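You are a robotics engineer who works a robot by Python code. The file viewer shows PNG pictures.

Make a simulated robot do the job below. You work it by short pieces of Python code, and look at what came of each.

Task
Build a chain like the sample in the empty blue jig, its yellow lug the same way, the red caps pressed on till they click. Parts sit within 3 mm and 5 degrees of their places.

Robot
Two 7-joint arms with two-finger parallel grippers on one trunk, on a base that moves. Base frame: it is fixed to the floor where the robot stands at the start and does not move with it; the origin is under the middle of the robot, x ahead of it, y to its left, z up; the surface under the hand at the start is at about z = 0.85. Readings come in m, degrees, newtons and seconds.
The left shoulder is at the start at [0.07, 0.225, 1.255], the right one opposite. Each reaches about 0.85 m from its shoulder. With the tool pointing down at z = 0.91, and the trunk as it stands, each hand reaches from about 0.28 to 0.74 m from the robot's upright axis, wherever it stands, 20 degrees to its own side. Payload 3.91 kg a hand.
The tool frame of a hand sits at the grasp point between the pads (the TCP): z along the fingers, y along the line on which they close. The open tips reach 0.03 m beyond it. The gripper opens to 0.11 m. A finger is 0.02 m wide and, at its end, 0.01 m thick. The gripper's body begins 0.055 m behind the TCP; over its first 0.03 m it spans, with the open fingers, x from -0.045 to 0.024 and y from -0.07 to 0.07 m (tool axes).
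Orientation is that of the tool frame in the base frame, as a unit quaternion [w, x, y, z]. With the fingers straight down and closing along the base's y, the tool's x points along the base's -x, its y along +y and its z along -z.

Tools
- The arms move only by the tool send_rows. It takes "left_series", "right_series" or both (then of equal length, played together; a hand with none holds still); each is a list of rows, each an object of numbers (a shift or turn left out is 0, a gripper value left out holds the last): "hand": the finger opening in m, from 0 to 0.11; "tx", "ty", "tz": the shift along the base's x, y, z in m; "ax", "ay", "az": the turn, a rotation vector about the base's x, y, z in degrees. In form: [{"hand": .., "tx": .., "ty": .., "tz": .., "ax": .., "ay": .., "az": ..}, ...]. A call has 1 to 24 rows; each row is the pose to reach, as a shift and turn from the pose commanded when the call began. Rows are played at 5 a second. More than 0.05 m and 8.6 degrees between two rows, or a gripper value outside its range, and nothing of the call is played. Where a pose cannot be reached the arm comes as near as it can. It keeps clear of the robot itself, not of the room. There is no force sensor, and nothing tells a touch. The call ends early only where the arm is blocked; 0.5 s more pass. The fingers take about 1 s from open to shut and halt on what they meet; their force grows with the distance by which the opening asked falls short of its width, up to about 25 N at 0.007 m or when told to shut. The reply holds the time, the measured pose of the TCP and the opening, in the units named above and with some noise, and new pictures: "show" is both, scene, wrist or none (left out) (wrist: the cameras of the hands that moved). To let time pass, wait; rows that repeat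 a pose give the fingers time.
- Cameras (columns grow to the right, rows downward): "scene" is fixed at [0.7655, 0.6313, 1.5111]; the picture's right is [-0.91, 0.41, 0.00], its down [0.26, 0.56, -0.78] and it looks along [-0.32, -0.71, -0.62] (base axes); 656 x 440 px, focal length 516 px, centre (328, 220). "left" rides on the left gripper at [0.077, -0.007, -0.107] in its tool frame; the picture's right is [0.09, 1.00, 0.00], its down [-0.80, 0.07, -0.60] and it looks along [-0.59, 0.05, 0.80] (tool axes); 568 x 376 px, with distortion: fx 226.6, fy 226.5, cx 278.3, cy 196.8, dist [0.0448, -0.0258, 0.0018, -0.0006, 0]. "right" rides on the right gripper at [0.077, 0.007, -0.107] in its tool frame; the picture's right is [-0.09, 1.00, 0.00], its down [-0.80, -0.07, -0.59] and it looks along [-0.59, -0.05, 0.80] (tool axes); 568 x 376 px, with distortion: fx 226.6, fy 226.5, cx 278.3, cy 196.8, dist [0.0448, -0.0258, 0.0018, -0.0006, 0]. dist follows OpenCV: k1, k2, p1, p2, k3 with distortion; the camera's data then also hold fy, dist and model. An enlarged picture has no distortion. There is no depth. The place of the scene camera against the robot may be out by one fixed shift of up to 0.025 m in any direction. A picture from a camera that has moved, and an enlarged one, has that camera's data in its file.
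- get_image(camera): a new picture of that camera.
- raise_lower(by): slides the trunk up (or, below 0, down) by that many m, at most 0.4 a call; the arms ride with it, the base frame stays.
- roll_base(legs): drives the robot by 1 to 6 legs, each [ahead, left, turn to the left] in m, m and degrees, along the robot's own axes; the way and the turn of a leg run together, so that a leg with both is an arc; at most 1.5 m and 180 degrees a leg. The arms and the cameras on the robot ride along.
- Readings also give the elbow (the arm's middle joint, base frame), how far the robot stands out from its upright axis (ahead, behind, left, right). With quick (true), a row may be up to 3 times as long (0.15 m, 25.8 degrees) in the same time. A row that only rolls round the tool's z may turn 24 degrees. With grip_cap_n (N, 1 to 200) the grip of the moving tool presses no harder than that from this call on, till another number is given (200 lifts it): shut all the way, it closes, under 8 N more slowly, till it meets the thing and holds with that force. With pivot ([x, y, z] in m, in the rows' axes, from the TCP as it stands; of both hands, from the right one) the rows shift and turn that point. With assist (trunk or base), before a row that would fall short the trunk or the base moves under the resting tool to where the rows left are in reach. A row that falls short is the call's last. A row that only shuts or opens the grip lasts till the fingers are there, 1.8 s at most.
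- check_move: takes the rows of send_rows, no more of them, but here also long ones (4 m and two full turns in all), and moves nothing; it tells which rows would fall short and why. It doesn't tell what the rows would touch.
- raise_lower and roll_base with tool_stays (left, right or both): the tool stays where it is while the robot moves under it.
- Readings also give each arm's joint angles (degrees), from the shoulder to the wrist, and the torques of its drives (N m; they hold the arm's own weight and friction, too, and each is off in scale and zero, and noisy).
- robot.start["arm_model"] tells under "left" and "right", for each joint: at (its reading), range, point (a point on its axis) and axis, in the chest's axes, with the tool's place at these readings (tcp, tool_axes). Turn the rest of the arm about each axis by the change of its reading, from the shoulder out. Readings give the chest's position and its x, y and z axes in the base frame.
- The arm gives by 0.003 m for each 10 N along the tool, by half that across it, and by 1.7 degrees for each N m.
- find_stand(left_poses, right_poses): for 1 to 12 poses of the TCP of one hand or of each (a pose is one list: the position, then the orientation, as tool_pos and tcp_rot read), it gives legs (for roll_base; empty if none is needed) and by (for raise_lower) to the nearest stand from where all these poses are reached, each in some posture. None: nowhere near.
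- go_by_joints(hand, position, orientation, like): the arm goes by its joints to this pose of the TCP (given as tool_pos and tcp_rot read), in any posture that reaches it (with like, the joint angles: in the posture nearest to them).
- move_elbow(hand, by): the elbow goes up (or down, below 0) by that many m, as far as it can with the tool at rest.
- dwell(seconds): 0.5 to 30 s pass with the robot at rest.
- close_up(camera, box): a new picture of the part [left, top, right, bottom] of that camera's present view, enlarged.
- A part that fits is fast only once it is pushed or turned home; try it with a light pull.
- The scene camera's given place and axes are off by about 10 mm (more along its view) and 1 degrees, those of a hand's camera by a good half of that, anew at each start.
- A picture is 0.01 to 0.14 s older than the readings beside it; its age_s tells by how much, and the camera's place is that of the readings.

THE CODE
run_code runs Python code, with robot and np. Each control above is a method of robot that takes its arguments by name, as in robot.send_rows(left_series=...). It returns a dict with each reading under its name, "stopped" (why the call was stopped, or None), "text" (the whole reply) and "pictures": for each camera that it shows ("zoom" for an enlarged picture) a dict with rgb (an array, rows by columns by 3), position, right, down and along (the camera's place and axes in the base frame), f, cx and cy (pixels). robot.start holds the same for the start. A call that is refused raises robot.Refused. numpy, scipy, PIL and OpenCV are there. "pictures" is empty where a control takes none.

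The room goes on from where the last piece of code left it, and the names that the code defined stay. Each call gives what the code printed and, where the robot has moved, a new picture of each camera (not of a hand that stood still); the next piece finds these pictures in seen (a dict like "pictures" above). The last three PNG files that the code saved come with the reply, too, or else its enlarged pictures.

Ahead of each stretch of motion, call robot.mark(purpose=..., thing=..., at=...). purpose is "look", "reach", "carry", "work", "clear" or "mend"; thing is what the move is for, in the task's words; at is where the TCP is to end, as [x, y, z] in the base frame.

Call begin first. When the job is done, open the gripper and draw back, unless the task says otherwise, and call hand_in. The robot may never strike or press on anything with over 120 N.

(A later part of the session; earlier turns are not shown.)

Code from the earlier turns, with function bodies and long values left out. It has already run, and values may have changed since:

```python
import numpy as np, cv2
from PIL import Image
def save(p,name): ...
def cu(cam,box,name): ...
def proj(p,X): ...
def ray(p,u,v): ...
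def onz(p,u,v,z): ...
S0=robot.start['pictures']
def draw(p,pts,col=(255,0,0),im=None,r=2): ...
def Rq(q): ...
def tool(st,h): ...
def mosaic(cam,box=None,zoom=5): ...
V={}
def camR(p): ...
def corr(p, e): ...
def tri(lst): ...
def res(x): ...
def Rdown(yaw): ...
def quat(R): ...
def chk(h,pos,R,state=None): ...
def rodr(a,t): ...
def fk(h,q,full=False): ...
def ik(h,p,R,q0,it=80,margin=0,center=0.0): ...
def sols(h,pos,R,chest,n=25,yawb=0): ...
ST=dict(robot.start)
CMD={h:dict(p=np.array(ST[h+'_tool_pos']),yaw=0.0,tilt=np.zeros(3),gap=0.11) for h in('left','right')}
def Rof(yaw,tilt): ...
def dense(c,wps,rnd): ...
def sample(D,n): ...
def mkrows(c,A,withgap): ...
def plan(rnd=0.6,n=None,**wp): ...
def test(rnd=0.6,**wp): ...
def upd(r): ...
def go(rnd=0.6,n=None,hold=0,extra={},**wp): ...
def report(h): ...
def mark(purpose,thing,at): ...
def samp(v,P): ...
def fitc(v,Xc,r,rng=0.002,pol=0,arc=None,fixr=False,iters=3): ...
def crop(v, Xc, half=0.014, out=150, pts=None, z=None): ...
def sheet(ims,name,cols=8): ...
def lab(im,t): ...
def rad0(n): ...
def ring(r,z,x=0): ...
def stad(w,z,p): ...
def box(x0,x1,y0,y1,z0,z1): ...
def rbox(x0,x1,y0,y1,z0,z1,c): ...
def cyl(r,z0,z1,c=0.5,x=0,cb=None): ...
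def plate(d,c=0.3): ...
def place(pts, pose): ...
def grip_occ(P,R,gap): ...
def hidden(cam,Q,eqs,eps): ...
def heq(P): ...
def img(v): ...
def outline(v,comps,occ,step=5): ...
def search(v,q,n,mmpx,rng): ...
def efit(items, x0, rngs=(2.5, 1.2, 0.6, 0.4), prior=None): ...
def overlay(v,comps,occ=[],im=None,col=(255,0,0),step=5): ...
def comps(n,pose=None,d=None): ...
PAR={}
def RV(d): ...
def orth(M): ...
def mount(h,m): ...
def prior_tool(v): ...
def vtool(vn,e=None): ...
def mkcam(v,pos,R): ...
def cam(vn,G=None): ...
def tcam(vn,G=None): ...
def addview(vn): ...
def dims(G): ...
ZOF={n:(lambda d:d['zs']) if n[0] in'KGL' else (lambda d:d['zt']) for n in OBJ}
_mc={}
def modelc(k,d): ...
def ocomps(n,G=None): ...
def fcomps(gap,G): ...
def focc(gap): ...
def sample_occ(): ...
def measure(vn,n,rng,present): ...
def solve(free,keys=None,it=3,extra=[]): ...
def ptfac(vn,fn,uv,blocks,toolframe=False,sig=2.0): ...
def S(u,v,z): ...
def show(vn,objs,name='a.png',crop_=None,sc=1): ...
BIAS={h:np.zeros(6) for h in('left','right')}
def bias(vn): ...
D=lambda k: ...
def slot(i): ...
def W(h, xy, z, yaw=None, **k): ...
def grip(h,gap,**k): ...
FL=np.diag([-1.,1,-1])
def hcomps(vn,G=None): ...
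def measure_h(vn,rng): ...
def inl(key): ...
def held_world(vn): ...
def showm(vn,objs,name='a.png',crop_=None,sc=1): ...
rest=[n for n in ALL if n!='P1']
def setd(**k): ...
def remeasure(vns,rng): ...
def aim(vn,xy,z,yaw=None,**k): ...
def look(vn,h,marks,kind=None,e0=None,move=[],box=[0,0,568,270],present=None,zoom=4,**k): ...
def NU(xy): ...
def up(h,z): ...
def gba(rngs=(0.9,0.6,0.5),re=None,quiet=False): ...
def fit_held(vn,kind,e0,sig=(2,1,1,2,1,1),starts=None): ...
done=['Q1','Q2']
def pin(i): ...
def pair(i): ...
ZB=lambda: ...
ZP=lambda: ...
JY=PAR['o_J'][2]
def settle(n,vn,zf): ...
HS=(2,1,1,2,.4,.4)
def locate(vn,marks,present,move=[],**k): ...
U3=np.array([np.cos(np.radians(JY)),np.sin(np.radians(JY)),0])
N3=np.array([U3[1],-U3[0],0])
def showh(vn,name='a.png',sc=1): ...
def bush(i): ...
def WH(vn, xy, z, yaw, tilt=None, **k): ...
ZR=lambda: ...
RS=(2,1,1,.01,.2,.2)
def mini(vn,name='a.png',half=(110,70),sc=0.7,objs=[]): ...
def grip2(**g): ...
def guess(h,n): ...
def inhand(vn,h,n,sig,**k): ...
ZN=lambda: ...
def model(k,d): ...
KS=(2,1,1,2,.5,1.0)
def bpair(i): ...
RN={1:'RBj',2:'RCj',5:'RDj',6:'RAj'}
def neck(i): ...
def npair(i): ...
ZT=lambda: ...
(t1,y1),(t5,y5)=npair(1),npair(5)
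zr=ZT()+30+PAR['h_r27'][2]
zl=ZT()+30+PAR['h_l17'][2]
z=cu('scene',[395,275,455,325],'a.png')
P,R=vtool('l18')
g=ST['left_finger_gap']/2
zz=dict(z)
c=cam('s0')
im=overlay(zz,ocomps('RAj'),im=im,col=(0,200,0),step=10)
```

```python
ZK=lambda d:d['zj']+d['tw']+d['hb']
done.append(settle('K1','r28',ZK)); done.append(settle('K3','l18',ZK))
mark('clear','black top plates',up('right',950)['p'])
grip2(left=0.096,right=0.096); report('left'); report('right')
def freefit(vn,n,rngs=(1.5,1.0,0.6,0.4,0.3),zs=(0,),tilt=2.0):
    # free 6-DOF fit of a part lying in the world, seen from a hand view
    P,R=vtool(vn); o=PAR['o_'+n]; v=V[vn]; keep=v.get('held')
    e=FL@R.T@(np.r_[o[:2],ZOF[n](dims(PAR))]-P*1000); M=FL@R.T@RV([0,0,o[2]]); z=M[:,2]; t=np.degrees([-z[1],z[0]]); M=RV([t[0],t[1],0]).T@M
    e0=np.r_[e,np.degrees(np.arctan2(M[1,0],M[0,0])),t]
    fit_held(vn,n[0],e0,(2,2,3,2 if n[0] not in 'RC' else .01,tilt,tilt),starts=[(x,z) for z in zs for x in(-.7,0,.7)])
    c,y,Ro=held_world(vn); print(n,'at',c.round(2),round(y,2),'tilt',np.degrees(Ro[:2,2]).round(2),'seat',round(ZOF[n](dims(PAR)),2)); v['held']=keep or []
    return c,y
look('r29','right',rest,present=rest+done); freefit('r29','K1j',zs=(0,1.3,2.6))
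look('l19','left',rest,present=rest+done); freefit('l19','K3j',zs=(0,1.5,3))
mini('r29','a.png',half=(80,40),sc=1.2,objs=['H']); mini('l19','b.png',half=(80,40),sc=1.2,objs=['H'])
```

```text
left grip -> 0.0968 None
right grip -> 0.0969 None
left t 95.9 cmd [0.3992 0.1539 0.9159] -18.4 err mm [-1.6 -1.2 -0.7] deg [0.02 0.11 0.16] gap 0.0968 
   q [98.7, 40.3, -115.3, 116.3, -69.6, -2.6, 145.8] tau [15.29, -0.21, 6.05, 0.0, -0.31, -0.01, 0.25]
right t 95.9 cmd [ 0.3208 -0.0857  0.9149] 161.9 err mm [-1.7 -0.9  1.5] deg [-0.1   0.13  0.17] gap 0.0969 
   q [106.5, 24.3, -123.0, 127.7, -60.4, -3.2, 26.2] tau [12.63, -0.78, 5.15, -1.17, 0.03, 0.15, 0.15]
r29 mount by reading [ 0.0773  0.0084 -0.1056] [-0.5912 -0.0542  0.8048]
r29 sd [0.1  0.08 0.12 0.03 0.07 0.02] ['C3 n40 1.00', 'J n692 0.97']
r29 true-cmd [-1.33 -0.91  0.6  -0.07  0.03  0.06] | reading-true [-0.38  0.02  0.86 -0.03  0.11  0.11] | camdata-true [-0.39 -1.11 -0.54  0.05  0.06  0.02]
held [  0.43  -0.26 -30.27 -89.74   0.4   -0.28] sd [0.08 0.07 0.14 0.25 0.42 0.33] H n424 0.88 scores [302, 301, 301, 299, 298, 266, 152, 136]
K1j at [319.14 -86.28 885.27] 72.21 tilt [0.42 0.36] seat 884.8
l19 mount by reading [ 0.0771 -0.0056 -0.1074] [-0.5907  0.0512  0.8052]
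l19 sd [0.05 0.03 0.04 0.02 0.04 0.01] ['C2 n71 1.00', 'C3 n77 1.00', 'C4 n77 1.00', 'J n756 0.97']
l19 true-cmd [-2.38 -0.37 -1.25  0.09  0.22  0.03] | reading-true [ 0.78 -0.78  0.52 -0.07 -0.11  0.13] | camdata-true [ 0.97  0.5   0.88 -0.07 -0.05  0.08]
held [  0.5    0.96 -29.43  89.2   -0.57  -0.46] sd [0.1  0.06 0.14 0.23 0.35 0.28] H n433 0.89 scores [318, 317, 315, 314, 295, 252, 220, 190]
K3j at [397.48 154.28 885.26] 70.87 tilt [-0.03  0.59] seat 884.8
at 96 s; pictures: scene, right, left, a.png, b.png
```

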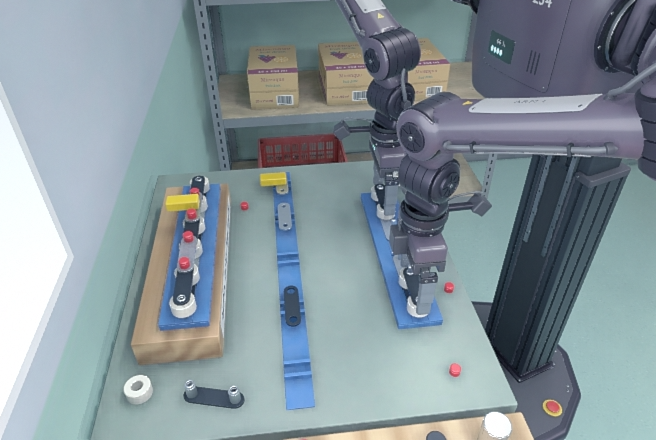

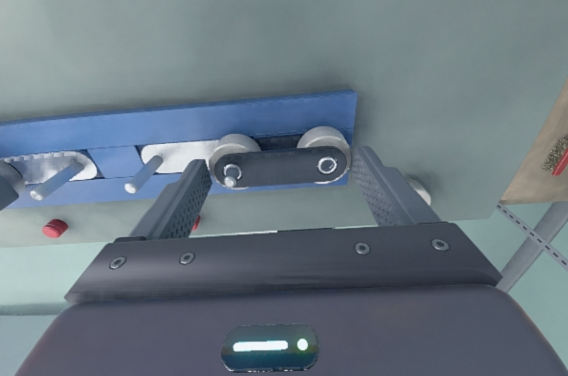

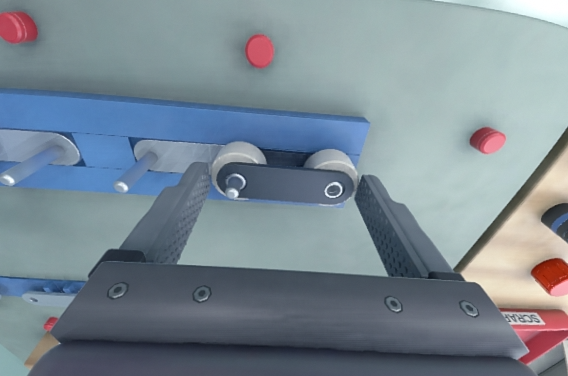

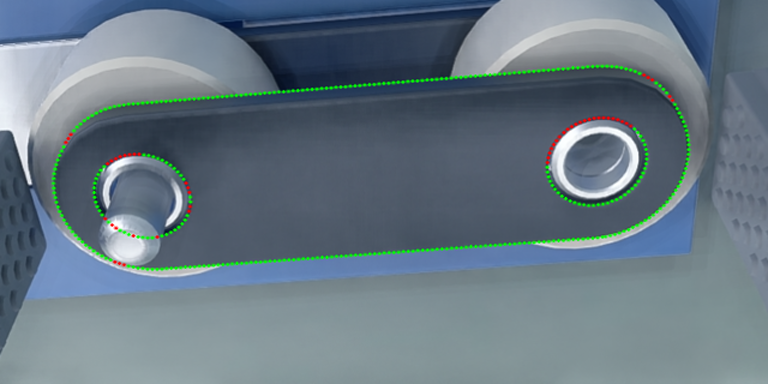

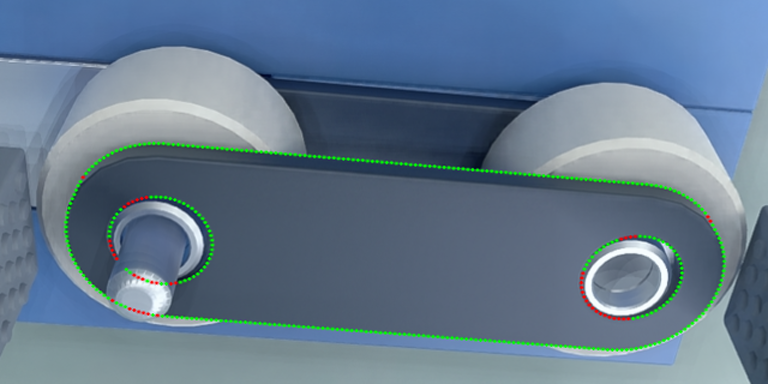

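```python
PAR['d_hb']=np.array([23.9]); _mc.clear()
PAR['o_K1j']=np.array([319.14,-86.28,72.0]); PAR['o_K3j']=np.array([397.48,154.1,70.9])
s=cam('s0'); l=cam('l0'); r=cam('r0')
for a,b in[((517,786),(908,872)),((166,819),(851,1035))]:
    p=tri([(s,np.array(a)*1.25),(l,b)])*1000; print('block',NU(p),p[2])
def plane(c,a,b): n=np.cross(ray(c,*a),ray(c,*b)); n/=np.linalg.norm(n); return n,n@c['position']
# green/grey border on the wall
for n_ in np.arange(800,1000,25):
    zs=[]
    for c,uv in[(s,(190*1.25,0)),(s,(0,590*1.25)),(l,(0,1005)),(l,(300,1062))]:
        d=ray(c,*uv); t=(n_/1000-c['position']@N3)/(d@N3); zs.append((c['position']+t*d)[2])
    print(n_,np.round(zs,3))
print('table far edge',NU(onz(s,274*1.25,142*1.25,.847)*1000),NU(onz(s,10*1.25,1180*1.25,.847)*1000),'left edge',NU(onz(s,1708*1.25,1055*1.25,.847)*1000))
for n in rest: print(n,NU(PAR['o_'+n]).round(0),end='; ')
save(robot.get_image(camera='scene')['pictures']['scene'],'a.png')
```

```text
block [638.4128 340.2941] 886.8598289015533
block [763.7072 344.5893] 896.369535316149
800 [1.004 0.994 0.969 0.965]
825 [0.958 0.947 0.955 0.951]
850 [0.912 0.9   0.942 0.937]
875 [0.866 0.853 0.928 0.923]
900 [0.82  0.806 0.914 0.909]
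925 [0.774 0.759 0.9   0.895]
950 [0.728 0.712 0.887 0.881]
975 [0.682 0.665 0.873 0.867]
table far edge [ 809.165  -184.0358] [807.9758 448.5297] left edge [231.6938 472.4374]
RE [756. 392.]; RF [271. -90.]; C1 [612. -32.]; C2 [259. 112.]; C3 [261. 249.]; C4 [302. 413.]; B3 [651. 412.]; G [531.  23.]; K2 [531. 264.]; L [531. -97.]; J [330. 143.];
at 96 s; pictures: a.png
```

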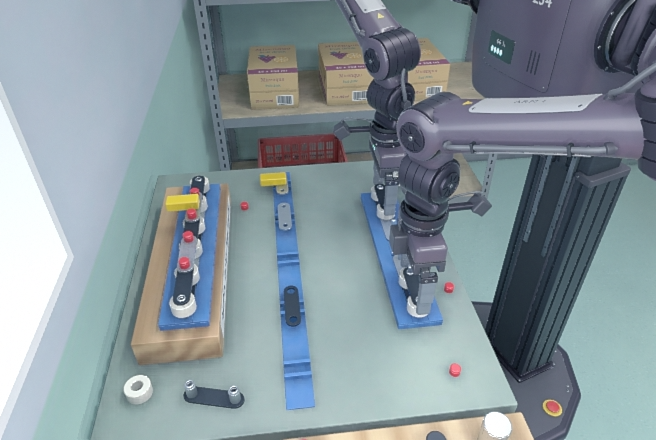

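```python
def XY(n,u): return n*N3[:2]+u*U3[:2]
def tilt_out(yaw,t):   # lean the fingertips away from the camera side by t degrees
    return -t*np.array([-np.sin(np.radians(yaw)),np.cos(np.radians(yaw)),0])
def simtest(h,stand,seq):
    b=np.r_[XY(*stand[:2]),0]/1000; Rb=RV([0,0,-stand[2]]); wps=[up(h,975)]
    for xy,z,yaw,t in seq:
        wps.append(dict(p=Rb@(np.r_[xy,z]/1000-b),yaw=yaw-stand[2],tilt=Rb@tilt_out(yaw,t)))
    Dn=dense(CMD[h],wps,0); key=[]; 
    A=[]; prev=np.r_[CMD[h]['p'],CMD[h]['yaw'],CMD[h]['tilt'],0]
    for w in wps:
        cur=np.r_[w['p'],w.get('yaw',prev[3]),w.get('tilt',prev[4:7]),0]; k=int(np.ceil(max(1e-3,abs(cur[3]-prev[3]))/80))
        A+=[prev+(cur-prev)*(i+1)/k for i in range(k)]; prev=cur
    r=robot.check_move(**{h+'_series':mkrows(CMD[h],np.array(A),False)}); t=r['text']
    return 'ok' if 'every row' in t else '/%d '%len(A)+t.split('short: ')[1].split('; with assist')[0][:170]
O=lambda n:PAR['o_'+n][:2]
def job(n,y0,t,s,y1,z0=882,z1=900): return [(O(n),950,y0,t),(O(n),z0,y0,t),(O(n),960,y0,t),(slot(s),965,y1,t),(slot(s),z1,y1,t)]
JOBS=[('left','B3',-123,0,3.5,-198),('left','RE',-18,15,4,-108),('left','K2',-198,0,3.5,-198),('right','RF',72,0,3,72),('right','G',162,0,4.5,162),('right','L',162,0,2.5,162),
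      ('right','C1',-10,8,2,72),('right','C2',72,0,3,72),('left','C3',-108,0,4,-108),('right','C3',72,0,4,72),('left','C4',-108,0,5,-108)]
for stand in[(10,175,-30),(0,200,-33)]:
    print(stand)
    for h,n,y0,t,s_,y1 in JOBS: print('  ',h,n,simtest(h,stand,job(n,y0,t,s_,y1)))
for uv in[(70,255),(0,95),(0,400),(62,255)]:
    c=corr(S0['scene'],np.zeros(6)); c=dict(S0['scene']); c.update({k:cam('s0')[k] for k in('position','right','down','along')}); d=ray(c,*uv); p=c['position']+d*(0.822-c['position']@N3)/(d@N3); print('window',NU(p*1000),p[2])
v=tcam('r14')
for uv in[(125,485),(190,465),(820,432),(765,425)]:
    d=ray(v,*uv); print('finger',((v['position']+d*(0.010-v['position'][0])/d[0])*1000).round(1),V['r14']['gap']*500)
cu('scene',[0,150,130,420],'a.png')
```

```text
(10, 175, -30)
   left B3 ok
   left RE ok
   left K2 ok
   right RF ok
   right G /6 row 5, 6 (row 5: the arm would meet the other arm; short by 0.089 m and 0.0 degrees; another posture of the arm reaches the last pose
   right L ok
   right C1 ok
   right C2 ok
   left C3 /6 row 2, 4 (row 2: joint 4, 5 at its end (1 is at the shoulder); short by 0.023 m and 8.0 degrees; another posture of the arm reaches the last pose
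   right C3 ok
   left C4 /6 row 2, 3, 4, 5 (row 2: joint 4, 5 at its end (1 is at the shoulder); short by 0.052 m and 15.0 degrees; another posture of the arm reaches the last pose
(0, 200, -33)
   left B3 ok
   left RE ok
   left K2 ok
   right RF ok
   right G /6 row 5, 6 (row 5: the arm would meet the other arm; short by 0.087 m and 0.0 degrees; another posture of the arm reaches the last pose
   right L ok
   right C1 ok
   right C2 ok
   left C3 /6 row 2, 4 (row 2: joint 4, 5 at its end (1 is at the shoulder); short by 0.004 m and 1.0 degrees; another posture of the arm reaches the last pose
   right C3 ok
   left C4 /6 row 2, 3, 4, 5 (row 2: joint 4, 5 at its end (1 is at the shoulder); short by 0.05 m and 13.0 degrees; another posture of the arm reaches the last pose
window [822.     293.0859] 1.0307770087815329
window [822.     296.8811] 1.2616750616768637
window [822.     522.9947] 1.046533599484299
window [822.     311.6435] 1.0473484124821772
finger [ 10.  -31.8  -0. ] 17.35
finger [ 10.  -26.2   2.7] 17.35
finger [10.  31.5  0.3] 17.35
finger [10.  27.   2.3] 17.35
at 96 s; pictures: scene, a.png
```

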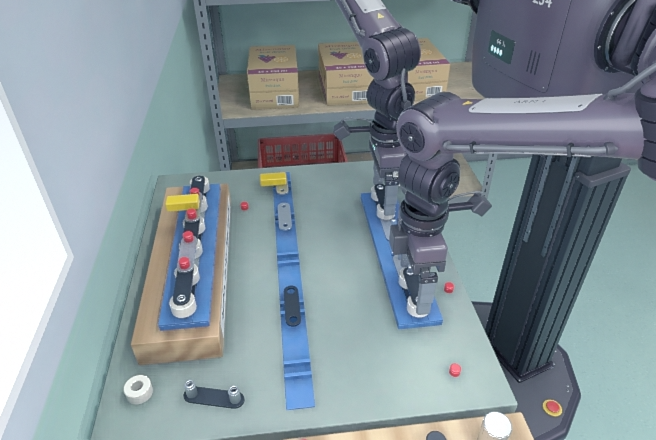

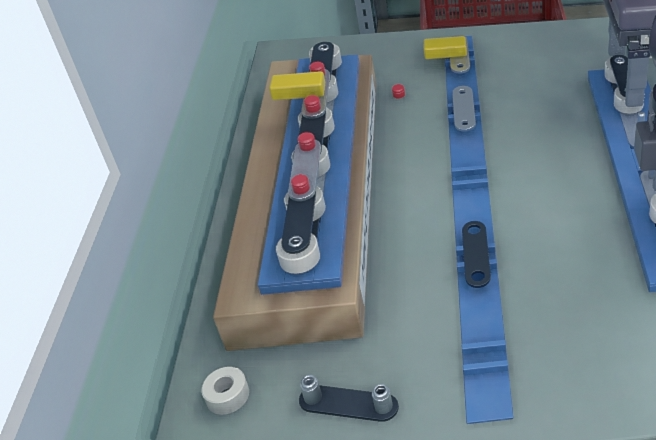

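```python
c=dict(S0['scene']); c.update({k:cam('s0')[k] for k in('position','right','down','along')})
e=tri([(c,(552,408)),(cam('r15'),(1710,338))]); print('stop button',e)
zb=e[2]-0.015
for vn,uvs in[('r15',[(1568,465),(1692,417),(1852,272),(1672,218)]),('r1',[(1290,180),(1388,198),(1470,277),(1514,455),(1505,485)])]:
    for uv in uvs: p=onz(cam(vn),*uv,zb); print(vn,p.round(3),NU(p*1000).round(0))
print(ST['stands out'])
ims=[cv2.resize(V[k]['rgb'][:,:,:],(760,int(760*V[k]['rgb'].shape[0]/V[k]['rgb'].shape[1])),interpolation=cv2.INTER_AREA) for k in('r9','l12')]
Image.fromarray(np.vstack(ims)).save('a.png')
cu('scene',[460,300,656,440],'b.png')
```

```text
stop button [-0.078   0.1875  0.2578]
r15 [0.03  0.254 0.243] [-50. 250.]
r15 [-0.071  0.253  0.243] [-146.  218.]
r15 [-0.189  0.187  0.243] [-238.  119.]
r15 [-0.063  0.095  0.243] [-90.  70.]
r1 [ 0.01  -0.263  0.243] [  91. -247.]
r1 [-0.068 -0.255  0.243] [  15. -264.]
r1 [-0.153 -0.207  0.243] [ -81. -245.]
r1 [-0.253 -0.074  0.243] [-217. -149.]
r1 [-0.257 -0.048  0.243] [-229. -126.]
[0.452, 0.265, 0.48, 0.406]
at 96 s; pictures: a.png, b.png
```

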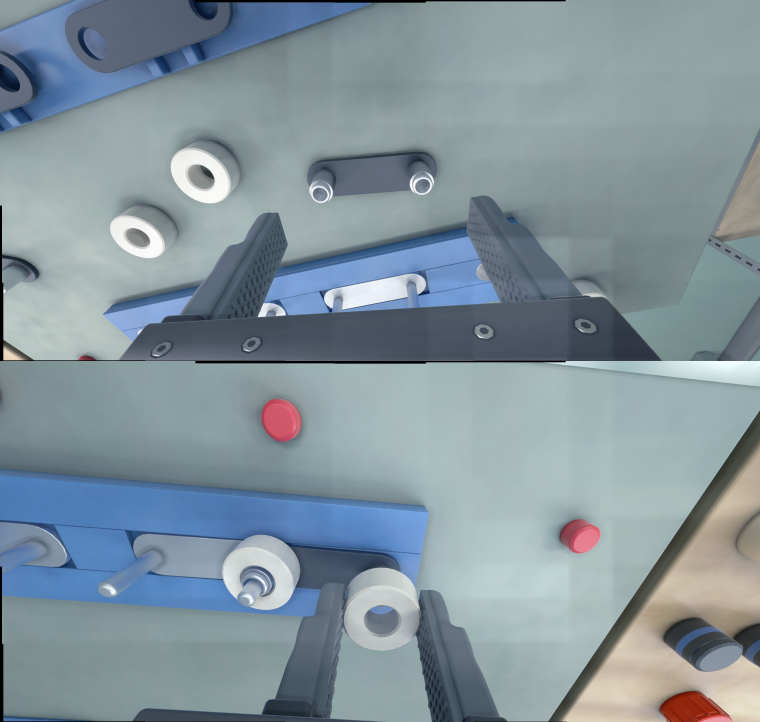

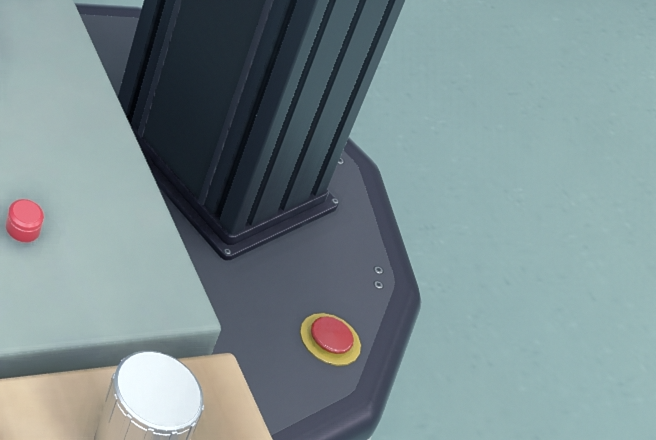

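```python
mark('clear','black top plates',up('right',968)['p'])
go(left=[up('left',968)],right=[up('right',968)])
b0=np.array(ST['robot x, y, heading'])
th=np.radians(-32.); d=XY(0,190)/1000; leg=(th/2)/np.sin(th/2)*(RV([0,0,16])[:2,:2]@d); print(leg)
o=PAR['o_B3']; mark('reach','far bush plate',np.r_[o[:2],884]/1000)
r=robot.roll_base(legs=[[float(leg[0]),float(leg[1]),-32.0]]); upd(r); print(r['text'])
```

```text
left t 96.9 cmd [0.3992 0.1539 0.9693] -18.4 err mm [-1.9  0.2 -1.5] deg [ 0.11 -0.02  0.16] gap 0.096 
   q [108.8, 41.0, -116.0, 120.2, -71.6, 5.4, 148.5] tau [14.0, -1.58, 5.76, -1.5, -0.08, -0.02, 0.2]
right t 96.9 cmd [ 0.3208 -0.0857  0.9674] 161.9 err mm [-1.1 -0.7  0. ] deg [-0.1   0.13  0.06] gap 0.0965 
   q [114.0, 26.6, -118.5, 131.7, -63.3, 4.9, 29.1] tau [12.81, -0.5, 5.31, -2.03, 0.1, 0.15, 0.06]
[0.0073 0.1924]
t: 99.0
left_tool_pos: [0.4789, 0.1011, 0.9692]
left_tcp_rot: [-0.001, 0.424, 0.906, 0.001]
left_finger_gap: 0.096
left_joint angles: [108.7, 41.1, -115.9, 120.3, -71.6, 5.4, 148.6]
left_joint torques: [14.59, -0.66, 5.67, -1.19, -0.08, 0.0, 0.19]
left_elbow: [0.5298, 0.3723, 1.3257]
right_tool_pos: [0.2828, -0.0607, 0.9665]
right_tcp_rot: [0.001, 0.906, -0.423, 0.0]
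right_finger_gap: 0.0965
right_joint angles: [114.0, 26.5, -118.5, 131.8, -63.3, 4.9, 29.1]
right_joint torques: [12.7, -0.76, 5.79, -2.18, 0.03, 0.28, 0.12]
right_elbow: [0.1554, -0.2813, 1.3577]
trunk travel left (down, up): [-0.75, 0.19]
robot x, y, heading: [0.0626, 0.1837, -31.8]
stands out: [0.446, 0.265, 0.482, 0.417]
chest position: [0.0618, 0.1784, 1.2549]
chest axes: [[0.8497, -0.5273, -0.0037], [0.5273, 0.8497, 0.0009], [0.0027, -0.0027, 1.0]]
at 99 s; pictures: scene, right, left
```

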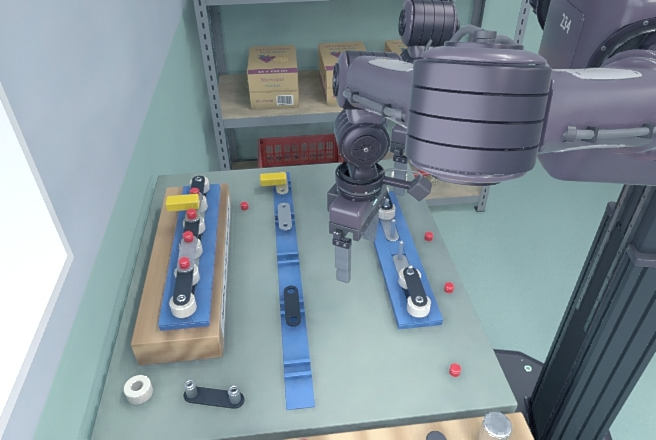

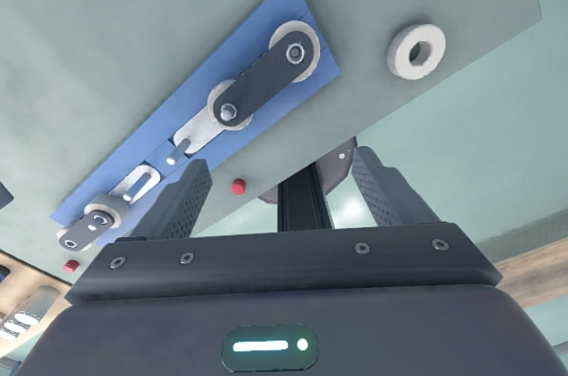

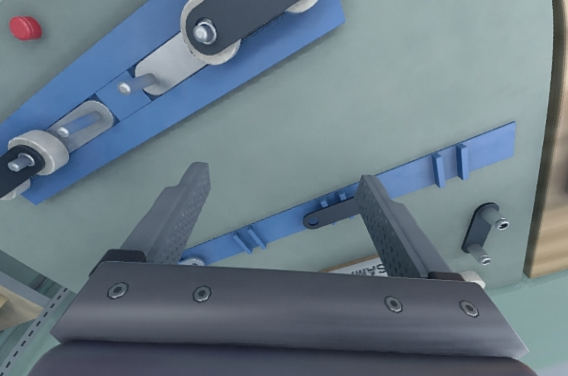

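```python
dth=-31.85
for h in CMD:
    P,R=tool(ST,h); CMD[h]['yaw']+=dth; CMD[h]['p']=P-np.array([-1.3,-0.4,-0.5])/1000; CMD[h]['tilt']=RV([0,0,dth])@CMD[h]['tilt']
look('r30','right',rest,move=['Q1','Q2','K1j','K3j'],present=rest+done)
look('l20','left',rest,move=['Q1','Q2'],present=rest+done)
mini('l20','a.png',half=(280,170),sc=0.45,objs=rest+done)
print(pair(3))
o=PAR['o_B3']; of=PAR['o_RF']
test(left=[W('left',o[:2],968,o[2]-90,gap=0.092),W('left',o[:2],884)],right=[W('right',of[:2],960,110,gap=0.054),W('right',of[:2],882)])
```

```text
r30 mount by reading [ 0.0777  0.0066 -0.1069] [-0.5938 -0.0524  0.8029]
r30 sd [0.09 0.09 0.05 0.03 0.04 0.01] ['RF n142 1.00', 'C2 n40 0.97', 'J n544 0.95', 'Q1 n168 0.94', 'Q2 n149 0.95', 'K1j n317 0.76', 'K3j n73 0.96']
   Q1 [ 339.03  -26.79 -108.47] [0.05 0.09 0.08]
   Q2 [ 378.18   93.23 -107.62] [0.06 0.1  0.08]
   K1j [319.05 -86.52  71.98] [0.05 0.07 0.06]
   K3j [397.45 154.14  71.22] [0.08 0.12 0.13]
r30 true-cmd [-0.52 -0.84 -0.65  0.06  0.07  0.04] | reading-true [-0.78  0.44  0.15 -0.17 -0.02 -0.13] | camdata-true [-0.2   0.43  0.29  0.01  0.02 -0.05]
l20 mount by reading [ 0.0799 -0.0077 -0.1076] [-0.5925  0.0547  0.8037]
l20 sd [0.06 0.07 0.03 0.03 0.02 0.01] ['C2 n80 0.99', 'B3 n232 0.73', 'K2 n119 0.91', 'J n725 0.96', 'Q1 n228 0.80', 'Q2 n210 0.82']
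   Q1 [ 338.96  -26.89 -108.52] [0.05 0.09 0.06]
   Q2 [ 378.06   93.12 -107.6 ] [0.04 0.06 0.06]
l20 true-cmd [-3.23  1.36 -1.19  0.15 -0.05  0.04] | reading-true [ 1.93 -1.76  0.69 -0.    0.1   0.01] | camdata-true [-0.14  0.1   1.4   0.02 -0.04  0.09]
(array([358.7475,  33.039 ]), np.float64(71.96962237134554))
13 rows: every row is in reach
at 99 s; pictures: scene, a.png
```

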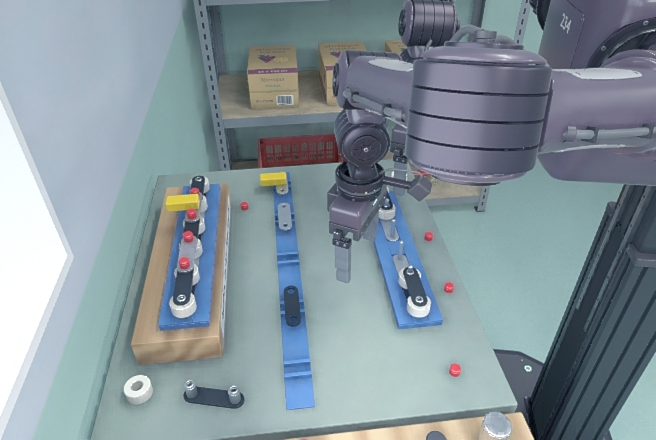

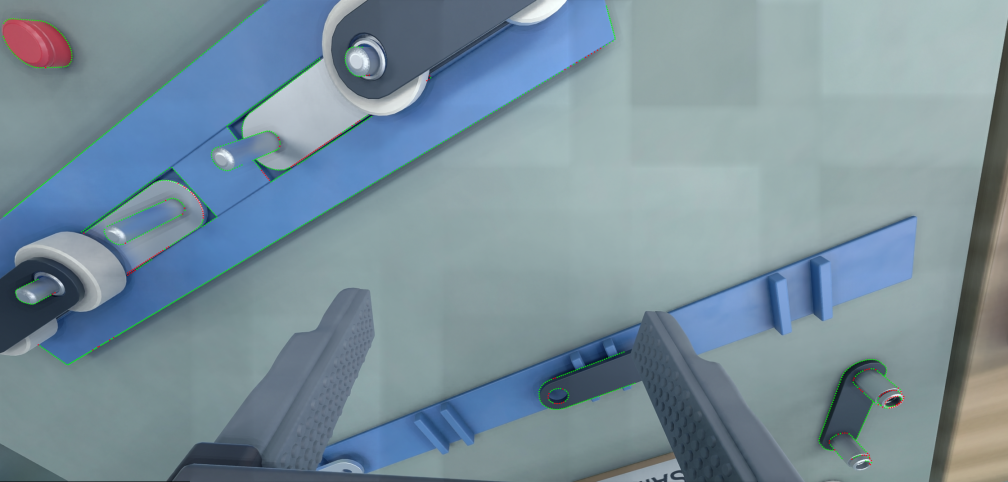

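```python
print('tray corner',tri([(cam('l0'),(1283,778)),(cam('r0'),(1688,618))]))
HR=35.0; hold=38.0
o=PAR['o_B3']; of=PAR['o_RF']
wl=[W('left',o[:2],965,o[2]-90,gap=0.092),W('left',o[:2],925,v=0.02)]
wr=[W('right',of[:2],945,72,gap=0.054),W('right',of[:2],D('zt')+HR,v=0.02)]
r=test(left=wl,right=wr)
if 'every row' in r['text']:
    mark('reach','far bush plate and near roller',W('left',o[:2],D('zt')+hold)['p'])
    go(left=wl,right=wr,rnd=0.5)
    look('l21','left',[n for n in rest if n!='B3'],move=['B3'],present=rest)
    mini('l21','a.png',half=(280,170),sc=0.45,objs=rest)
```

```text
tray corner [0.6559 0.3207 0.852 ]
13 rows: every row is in reach
left t 102.3 cmd [0.7499 0.1872 0.9262] -123.3 err mm [ 0.2 -0.3 -2.1] deg [-0.05  0.1   0.14] gap 0.0922 
   q [99.4, 40.8, -124.0, 63.8, -67.4, 18.3, 23.1] tau [19.7, -1.14, 5.08, -2.67, -0.08, 0.01, 0.26]
right t 102.3 cmd [ 0.2297 -0.1693  0.8828] 72.0 err mm [2.  1.6 1.7] deg [-0.16  0.03 -0.1 ] gap 0.054 
   q [98.9, 53.0, -125.8, 128.0, -63.6, -13.1, 56.6] tau [12.57, -1.42, 5.45, 0.49, -0.03, 0.28, 0.1]
l21 mount by reading [ 0.0785 -0.0081 -0.1081] [-0.5915  0.0514  0.8046]
l21 sd [0.16 0.22 0.14 0.08 0.07 0.11] ['RE n134 1.00', 'B3 n406 0.89']
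   B3 [746.59 188.5  -33.2 ] [0.13 0.2  0.13]
l21 true-cmd [ 0.34  2.35 -1.62 -0.08  0.02  0.09] | reading-true [-0.19 -2.65 -0.47  0.03  0.08  0.05] | camdata-true [-0.32 -0.78  0.65  0.02  0.06 -0.04]
at 102 s; pictures: scene, right, left, a.png
```

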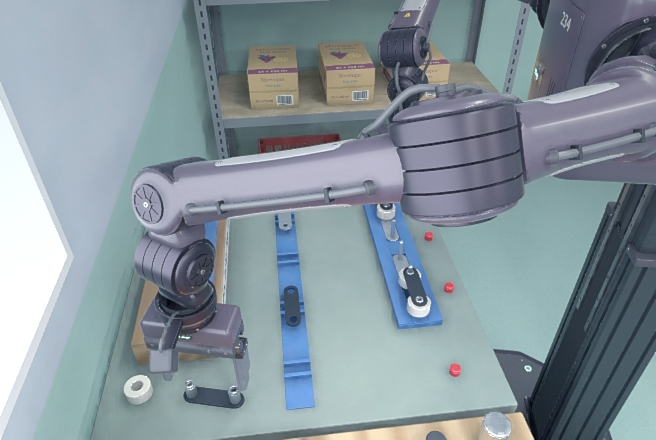

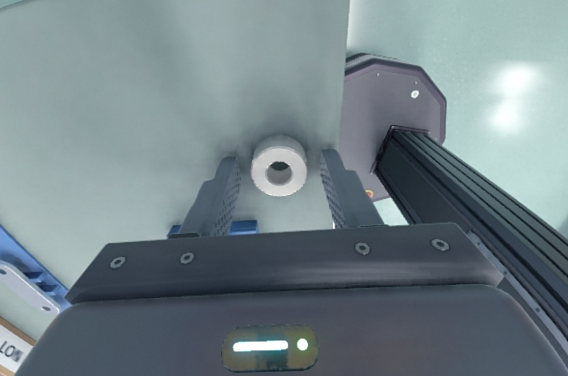

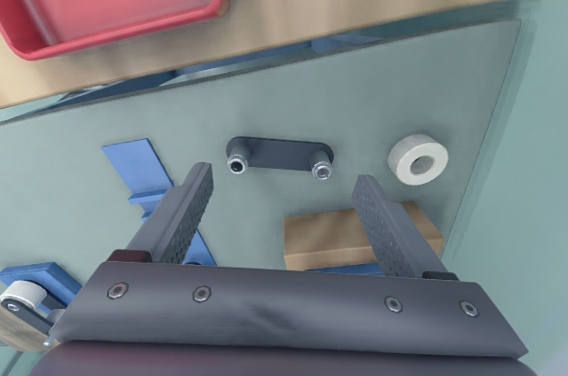

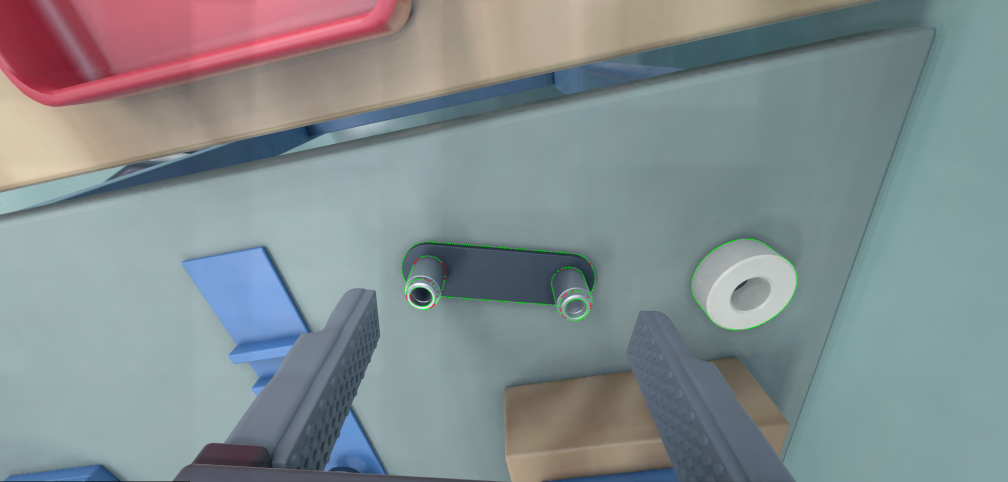

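```python
for uv in[(1134,866),(1650,804)]: print('block foot',NU(onz(cam('l21'),*uv,D('zt')/1000)*1000))
o=PAR['o_B3']; BIAS['left'][:3]=[-0.3,1.8,-1.6]
w=W('left',o[:2],D('zt')+hold,o[2]-90); mark('reach','far bush plate',w['p'])
go(left=[w]); grip2(left=0.072,right=0.030)
BIAS['right'][:3]=[1.5,1.3,1.0]
inhand('l22','left','B3',HS); inhand('r31','right','RF',RS); showm('l22',['H'],'a.png',None,0.5); showm('r31',['H'],'b.png',None,0.3)
```

```text
block foot [641.7801 343.4961]
block foot [766.335  341.3628]
left t 103.2 cmd [0.7469 0.1867 0.8867] -123.3 err mm [-0.6  1.2 -1.6] deg [-0.11  0.2   0.17] gap 0.0922 
   q [94.2, 39.8, -123.6, 61.8, -63.4, 16.9, 23.6] tau [19.81, -0.54, 5.02, -2.48, -0.09, -0.08, 0.27]
left grip -> 0.0775 None
right grip -> 0.0341 None
l22 mount by reading [ 0.0782 -0.0089 -0.107 ] [-0.5909  0.0549  0.8049]
guess [ -0.05   0.   -38.    90.    -0.03   0.08]
held [  1.11   0.15 -36.91  89.94   0.02   0.35] sd [0.06 0.04 0.09 0.1  0.15 0.11] H n717 0.98 scores [551, 546, 545, 426, 426, 414, 270, 190]
r31 mount by reading [ 0.0786  0.0075 -0.1061] [-0.592  -0.0538  0.8042]
guess [ -2.69   0.   -36.65   0.    -0.08   0.04]
held [ -1.93  -0.15 -35.5   -0.    -0.07   0.03] sd [0.05 0.03 0.09 0.01 0.17 0.19] H n215 1.00 scores [206, 206, 206, 206, 206, 206, 205, 128]
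at 104 s; pictures: scene, right, left, a.png, b.png
```

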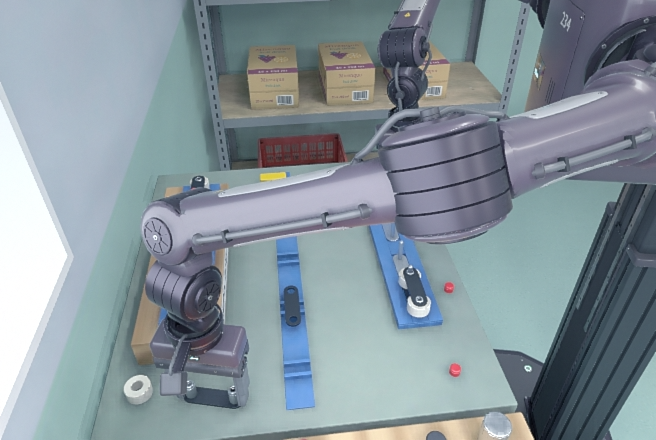

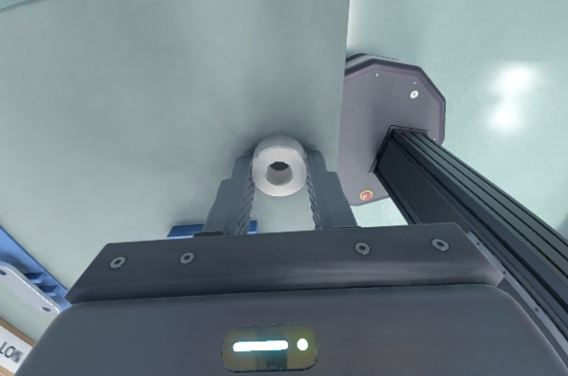

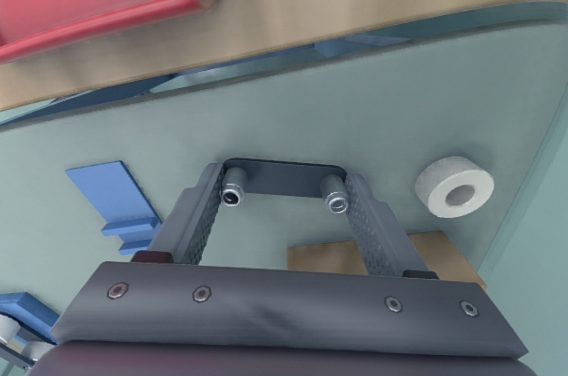

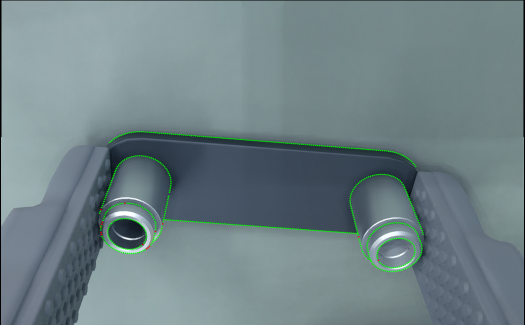

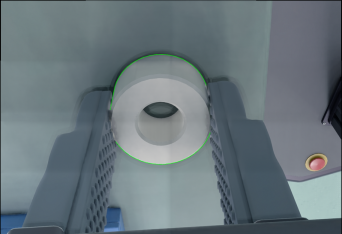

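```python
rest.remove('B3'); rest.remove('RF')
tgt,ty=pair(3); yl=ty-270+0.06
l0=up('left',ZP()+hold+32); BIAS['left']=np.array([-2.6,1.0,-1.4,0,0,0])
wl=[l0,WH('l22',tgt,ZP()+32,yl),WH('l22',tgt,ZP()+5.5,yl,v=0.015)]
r=test(left=wl)
if 'every row' in r['text']:
    mark('carry','third bush plate',WH('l22',tgt,ZB(),yl)['p'])
    go(left=wl,rnd=0.5)
    look('l23','left',rest,'B',PAR['h_l22'],move=['Q1','Q2'],present=rest+done,starts=[(0,0)],sig=HS); print(pair(3),np.linalg.norm(pin(3)-pin(4)))
    mini('l23','a.png',half=(200,80),sc=0.8,objs=rest+done+['H'])
```

```text
16 rows: every row is in reach
left t 108.8 cmd [0.3625 0.0318 0.9461] -198.0 err mm [-2.2  0.7  1.2] deg [ 0.11 -0.02 -0.22] gap 0.0775 
   q [104.7, 17.2, -113.1, 121.0, -67.0, 2.5, 25.2] tau [14.87, 0.6, 5.82, -0.76, -0.1, 0.01, 0.19]
l23 mount by reading [ 0.0764 -0.0074 -0.1066] [-0.5907  0.0532  0.8052]
held [  1.15   0.14 -36.92  89.92  -0.01   0.45] sd [0.07 0.04 0.1  0.12 0.17 0.12] H n573 0.90 scores [411]
l23 sd [0.08 0.08 0.06 0.03 0.04 0.02] ['C2 n43 0.95', 'J n747 0.92', 'Q1 n164 0.92', 'Q2 n173 0.92']
   Q1 [ 338.9   -26.89 -108.44] [0.06 0.06 0.08]
   Q2 [ 378.21   93.06 -107.55] [0.05 0.07 0.09]
l23 true-cmd [-1.12  1.64 -0.33  0.11 -0.03 -0.2 ] | reading-true [-1.03 -0.98  1.55  0.    0.01 -0.02] | camdata-true [-1.37 -0.57  1.08 -0.06 -0.03  0.03]
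part at [360.22  33.78 908.82] -108.25
(array([358.7894,  33.0064]), np.float64(71.7050364027695)) 63.13878085325544
at 109 s; pictures: scene, left, a.png
```

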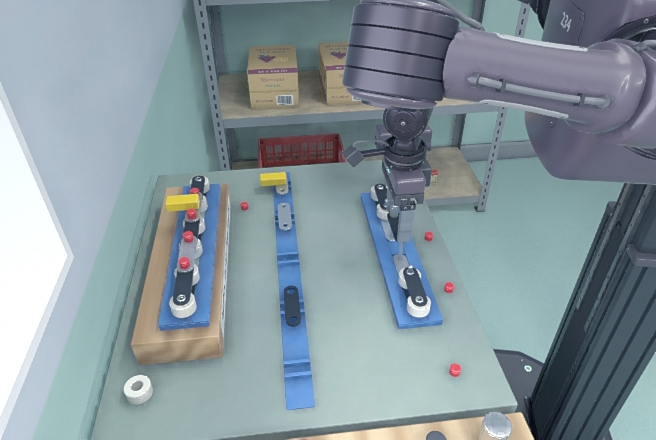

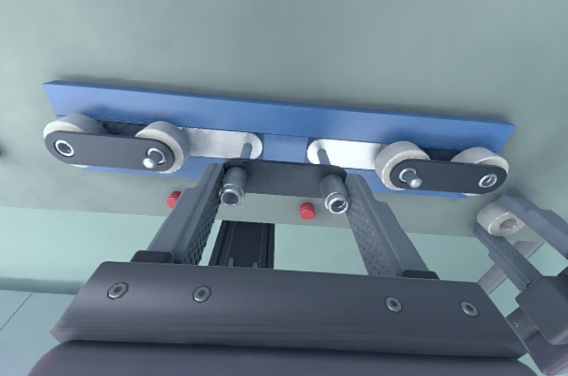

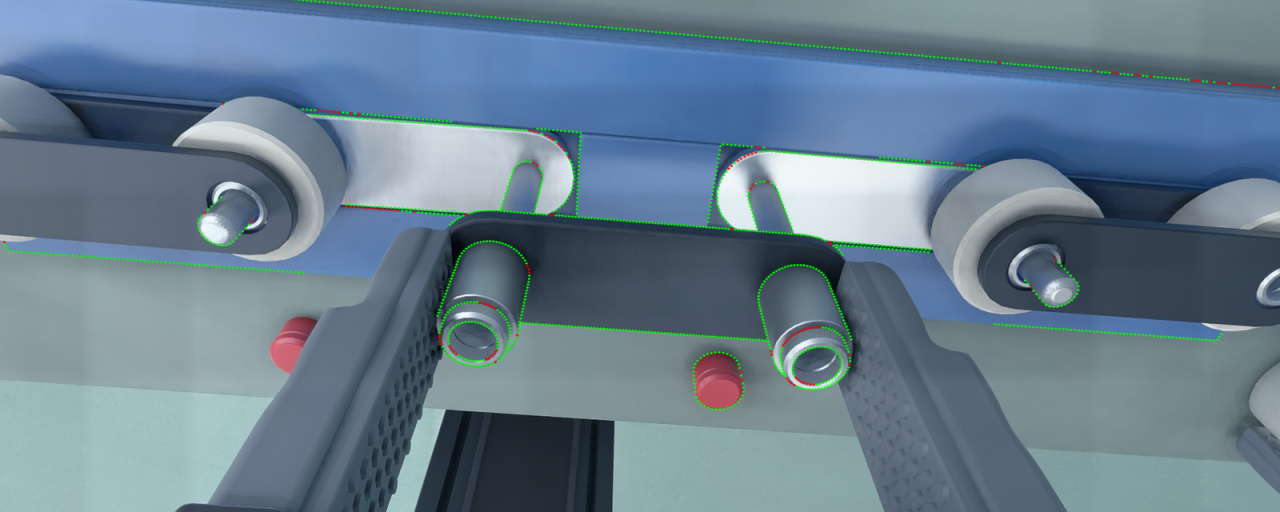

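```python
tgt,ty=pair(3)
go(left=[aim('l23',tgt,ZP()+2.0,ty,v=0.004),aim('l23',tgt,886,ty,v=0.008)],rnd=0.3)
look('l24','left',rest,'B',PAR['h_l22'],move=['Q1','Q2'],present=rest+done,starts=[(0,0)],sig=HS); print(pair(3),slot(3.5))
mini('l24','a.png',half=(100,50),sc=0.7)
```

```text
aim: shift [-1.43 -0.77 -4.56] turn -0.05 part tilt [-0.46  0.02]
aim: shift [ -1.43  -0.77 -22.82] turn -0.05 part tilt [-0.46  0.02]
left t 110.2 cmd [0.361  0.0311 0.9233] -198.0 err mm [-0.   1.1 -0.7] deg [ 0.11 -0.02 -0.04] gap 0.0775 
   q [101.7, 16.0, -115.4, 119.0, -65.4, -0.6, 24.0] tau [14.47, 0.05, 5.76, -0.57, -0.12, -0.11, 0.25]
l24 mount by reading [ 0.0759 -0.0068 -0.1072] [-0.5925  0.0527  0.8039]
held [  1.14   0.11 -36.89  89.94   0.02   0.44] sd [0.07 0.04 0.1  0.12 0.16 0.12] H n573 0.92 scores [425]
l24 sd [0.06 0.07 0.05 0.03 0.04 0.02] ['C2 n48 0.98', 'J n777 0.96', 'Q1 n128 0.88', 'Q2 n141 0.87']
   Q1 [ 339.07  -26.83 -108.5 ] [0.06 0.07 0.08]
   Q2 [ 378.51   93.11 -107.17] [0.05 0.08 0.09]
l24 true-cmd [-0.35  1.47 -1.41  0.13  0.02 -0.13] | reading-true [ 0.33 -0.33  0.76 -0.02 -0.04  0.09] | camdata-true [-0.96 -0.26  1.07 -0.06  0.04  0.07]
part at [359.54  32.86 884.94] -108.21
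(array([359.136 ,  33.0244]), np.float64(71.43165735349868)) [358.4795  33.1424]
at 110 s; pictures: scene, left, a.png
```

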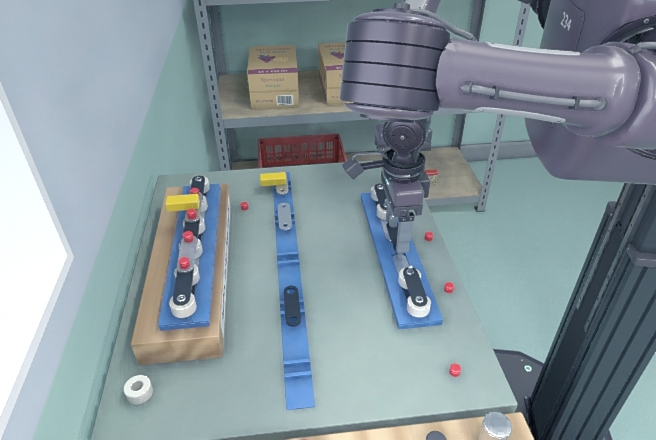

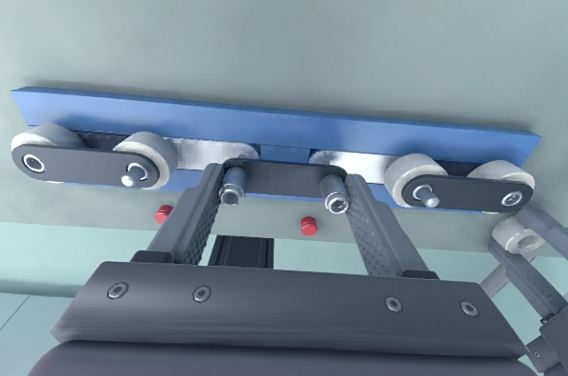

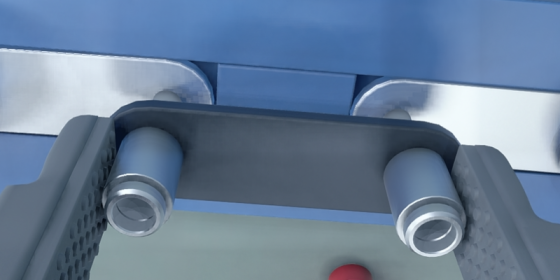

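```python
go(left=[aim('l24',slot(3.5)+[0.15,-0.05],ZB()+0.1,JY,v=0.008)])
look('l25','left',rest,'B',PAR['h_l22'],move=['Q1','Q2'],present=rest+done,starts=[(0,0)],sig=HS); print(pair(3),slot(3.5),ZB())
mini('l25','a.png',half=(100,50),sc=0.7)
o=PAR['o_RE']; TE=tilt_out(JY-90,15)
test(left=[up('left',965),W('left',o[:2]-40*N3[:2],975,JY-90,tilt=TE),W('left',o[:2]-5*N3[:2],884)])
```

```text
aim: shift [ -0.91   0.23 -23.6 ] turn 0.02 part tilt [-0.39  0.02]
left t 111.3 cmd [0.3601 0.0313 0.8997] -198.0 err mm [-1.   1.4  0.4] deg [ 0.11 -0.02 -0.07] gap 0.0775 
   q [98.8, 15.0, -117.6, 117.1, -63.7, -3.7, 22.8] tau [14.2, 0.34, 5.67, 0.1, -0.03, -0.1, 0.2]
l25 mount by reading [ 0.0779 -0.0072 -0.1069] [-0.5915  0.0518  0.8046]
held [  1.04   0.1  -36.74  89.92  -0.05   0.56] sd [0.07 0.04 0.11 0.12 0.17 0.14] H n535 0.91 scores [369]
l25 sd [0.04 0.06 0.06 0.03 0.04 0.02] ['C2 n53 0.98', 'J n706 0.92', 'Q1 n135 0.90', 'Q2 n151 0.91']
   Q1 [ 339.02  -26.37 -108.18] [0.05 0.06 0.07]
   Q2 [ 378.35   93.35 -107.55] [0.04 0.07 0.07]
l25 true-cmd [-0.18  2.04 -1.43  0.1  -0.   -0.17] | reading-true [-0.84 -0.63  1.88  0.01 -0.01  0.1 ] | camdata-true [ 0.13 -0.68  1.79 -0.05  0.   -0.01]
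part at [358.92  33.63 861.49] -108.24
(array([358.8504,  33.4374]), np.float64(71.48795873539534)) [358.4795  33.1424] 861.246195853299
29 rows: every row is in reach
at 111 s; pictures: scene, left, a.png
```

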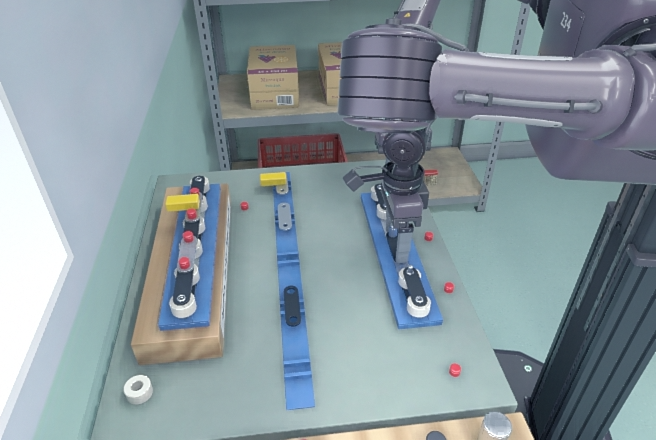

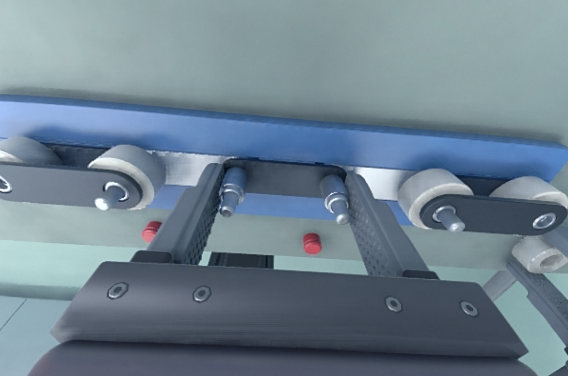

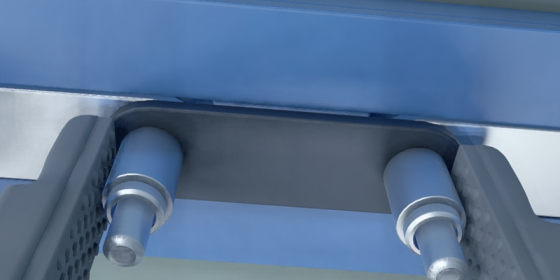

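```python
done.append(settle('B3','l25',lambda d:d['zj']+d['tw']))
o=PAR['o_RE']; nE,uE=NU(o)
l0=up('left',975); r0=up('right',ZP()+HR+32)
BL=BIAS['left'].copy(); BIAS['left']=np.array([-0.5,1.8,-1.6,0,0,0]); BIAS['right']=np.array([-0.5,-0.3,0,0,0,0])
wl=[l0,W('left',XY(630,385),990,JY-90-15,tilt=TE*0.9,gap=0.050),W('left',XY(nE-22,uE+1),975,JY-90,tilt=TE,gap=0.046),W('left',XY(nE-14,uE+1),932,v=0.02)]
wr=[r0,WH('r31',bush(3),ZP()+32,72),WH('r31',bush(3),ZP()+5,72,v=0.015)]
r=test(left=wl,right=wr)
if 'every row' in r['text']:
    mark('clear','third bush plate',l0['p']); grip('left',0.090)
    mark('reach','far roller',np.r_[XY(nE-6,uE),883]/1000)
    go(left=wl,right=wr,rnd=0.5)
    look('r32','right',rest,'R',PAR['h_r31'],move=['Q1'],present=rest+done,starts=[(0,0)],sig=RS); print(bush(3),pin(3))
    look('l26','left',rest,present=rest); P,R=vtool('l26'); print(NU(P*1000),P[2],nE,uE)
    mini('r32','a.png',half=(100,130),sc=0.5,objs=rest+done+['H']); mini('l26','b.png',half=(160,100),sc=0.5,objs=rest)
```

```text
30 rows: every row is in reach
left grip -> 0.0904 t 112.4 None
left t 120.8 cmd [0.8278 0.1398 0.9336] -18.2 err mm [-1.1  0.8 -0.9] deg [-0.14  0.01 -0.17] gap 0.0463 
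   q [92.6, 35.6, -113.0, 50.5, -61.2, 7.3, 122.8] tau [21.13, -0.26, 4.9, -2.25, 0.36, -0.18, 0.25]
right t 120.8 cmd [0.35   0.0059 0.9428] 72.0 err mm [-0.5  0.5  0.5] deg [-0.13  0.19 -0.14] gap 0.0341 
   q [103.0, 10.3, -111.0, 115.1, -68.1, 3.7, 89.5] tau [14.92, 1.1, 7.0, -1.59, -0.08, 0.12, 0.14]
r32 mount by reading [ 0.0771  0.0061 -0.1052] [-0.5909 -0.0526  0.805 ]
held [ -1.96  -0.14 -35.38  -0.    -0.05  -0.01] sd [0.06 0.03 0.11 0.01 0.18 0.19] H n143 0.99 scores [135]
r32 sd [0.07 0.12 0.07 0.07 0.04 0.01] ['C2 n56 0.98', 'G n80 0.99', 'J n335 0.96', 'Q1 n123 0.93']
   Q1 [ 339.17  -25.64 -108.11] [0.05 0.11 0.1 ]
r32 true-cmd [-0.79  0.89 -0.81 -0.23  0.07 -0.22] | reading-true [ 0.29 -0.34  1.35  0.1   0.11  0.08] | camdata-true [ 1.09 -0.8  -0.48  0.06  0.13  0.04]
part at [348.68   4.7  906.58] 71.78
[349.0431   3.6684] [348.9707   4.3408]
l26 mount by reading [ 0.0773 -0.007  -0.1071] [-0.5897  0.0523  0.8059]
l26 sd [0.17 0.13 0.17 0.1  0.1  0.12] ['RE n123 1.00']
l26 true-cmd [-2.12  1.66 -2.82 -0.08  0.11 -0.17] | reading-true [ 0.98 -0.9   1.92 -0.06 -0.1   0.01] | camdata-true [ 0.47 -0.71  1.7   0.02  0.02 -0.01]
[740.3055 392.1581] 0.9307839050787309 755.7994745869776 391.7932519967476
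at 121 s; pictures: scene, right, left, a.png, b.png
```

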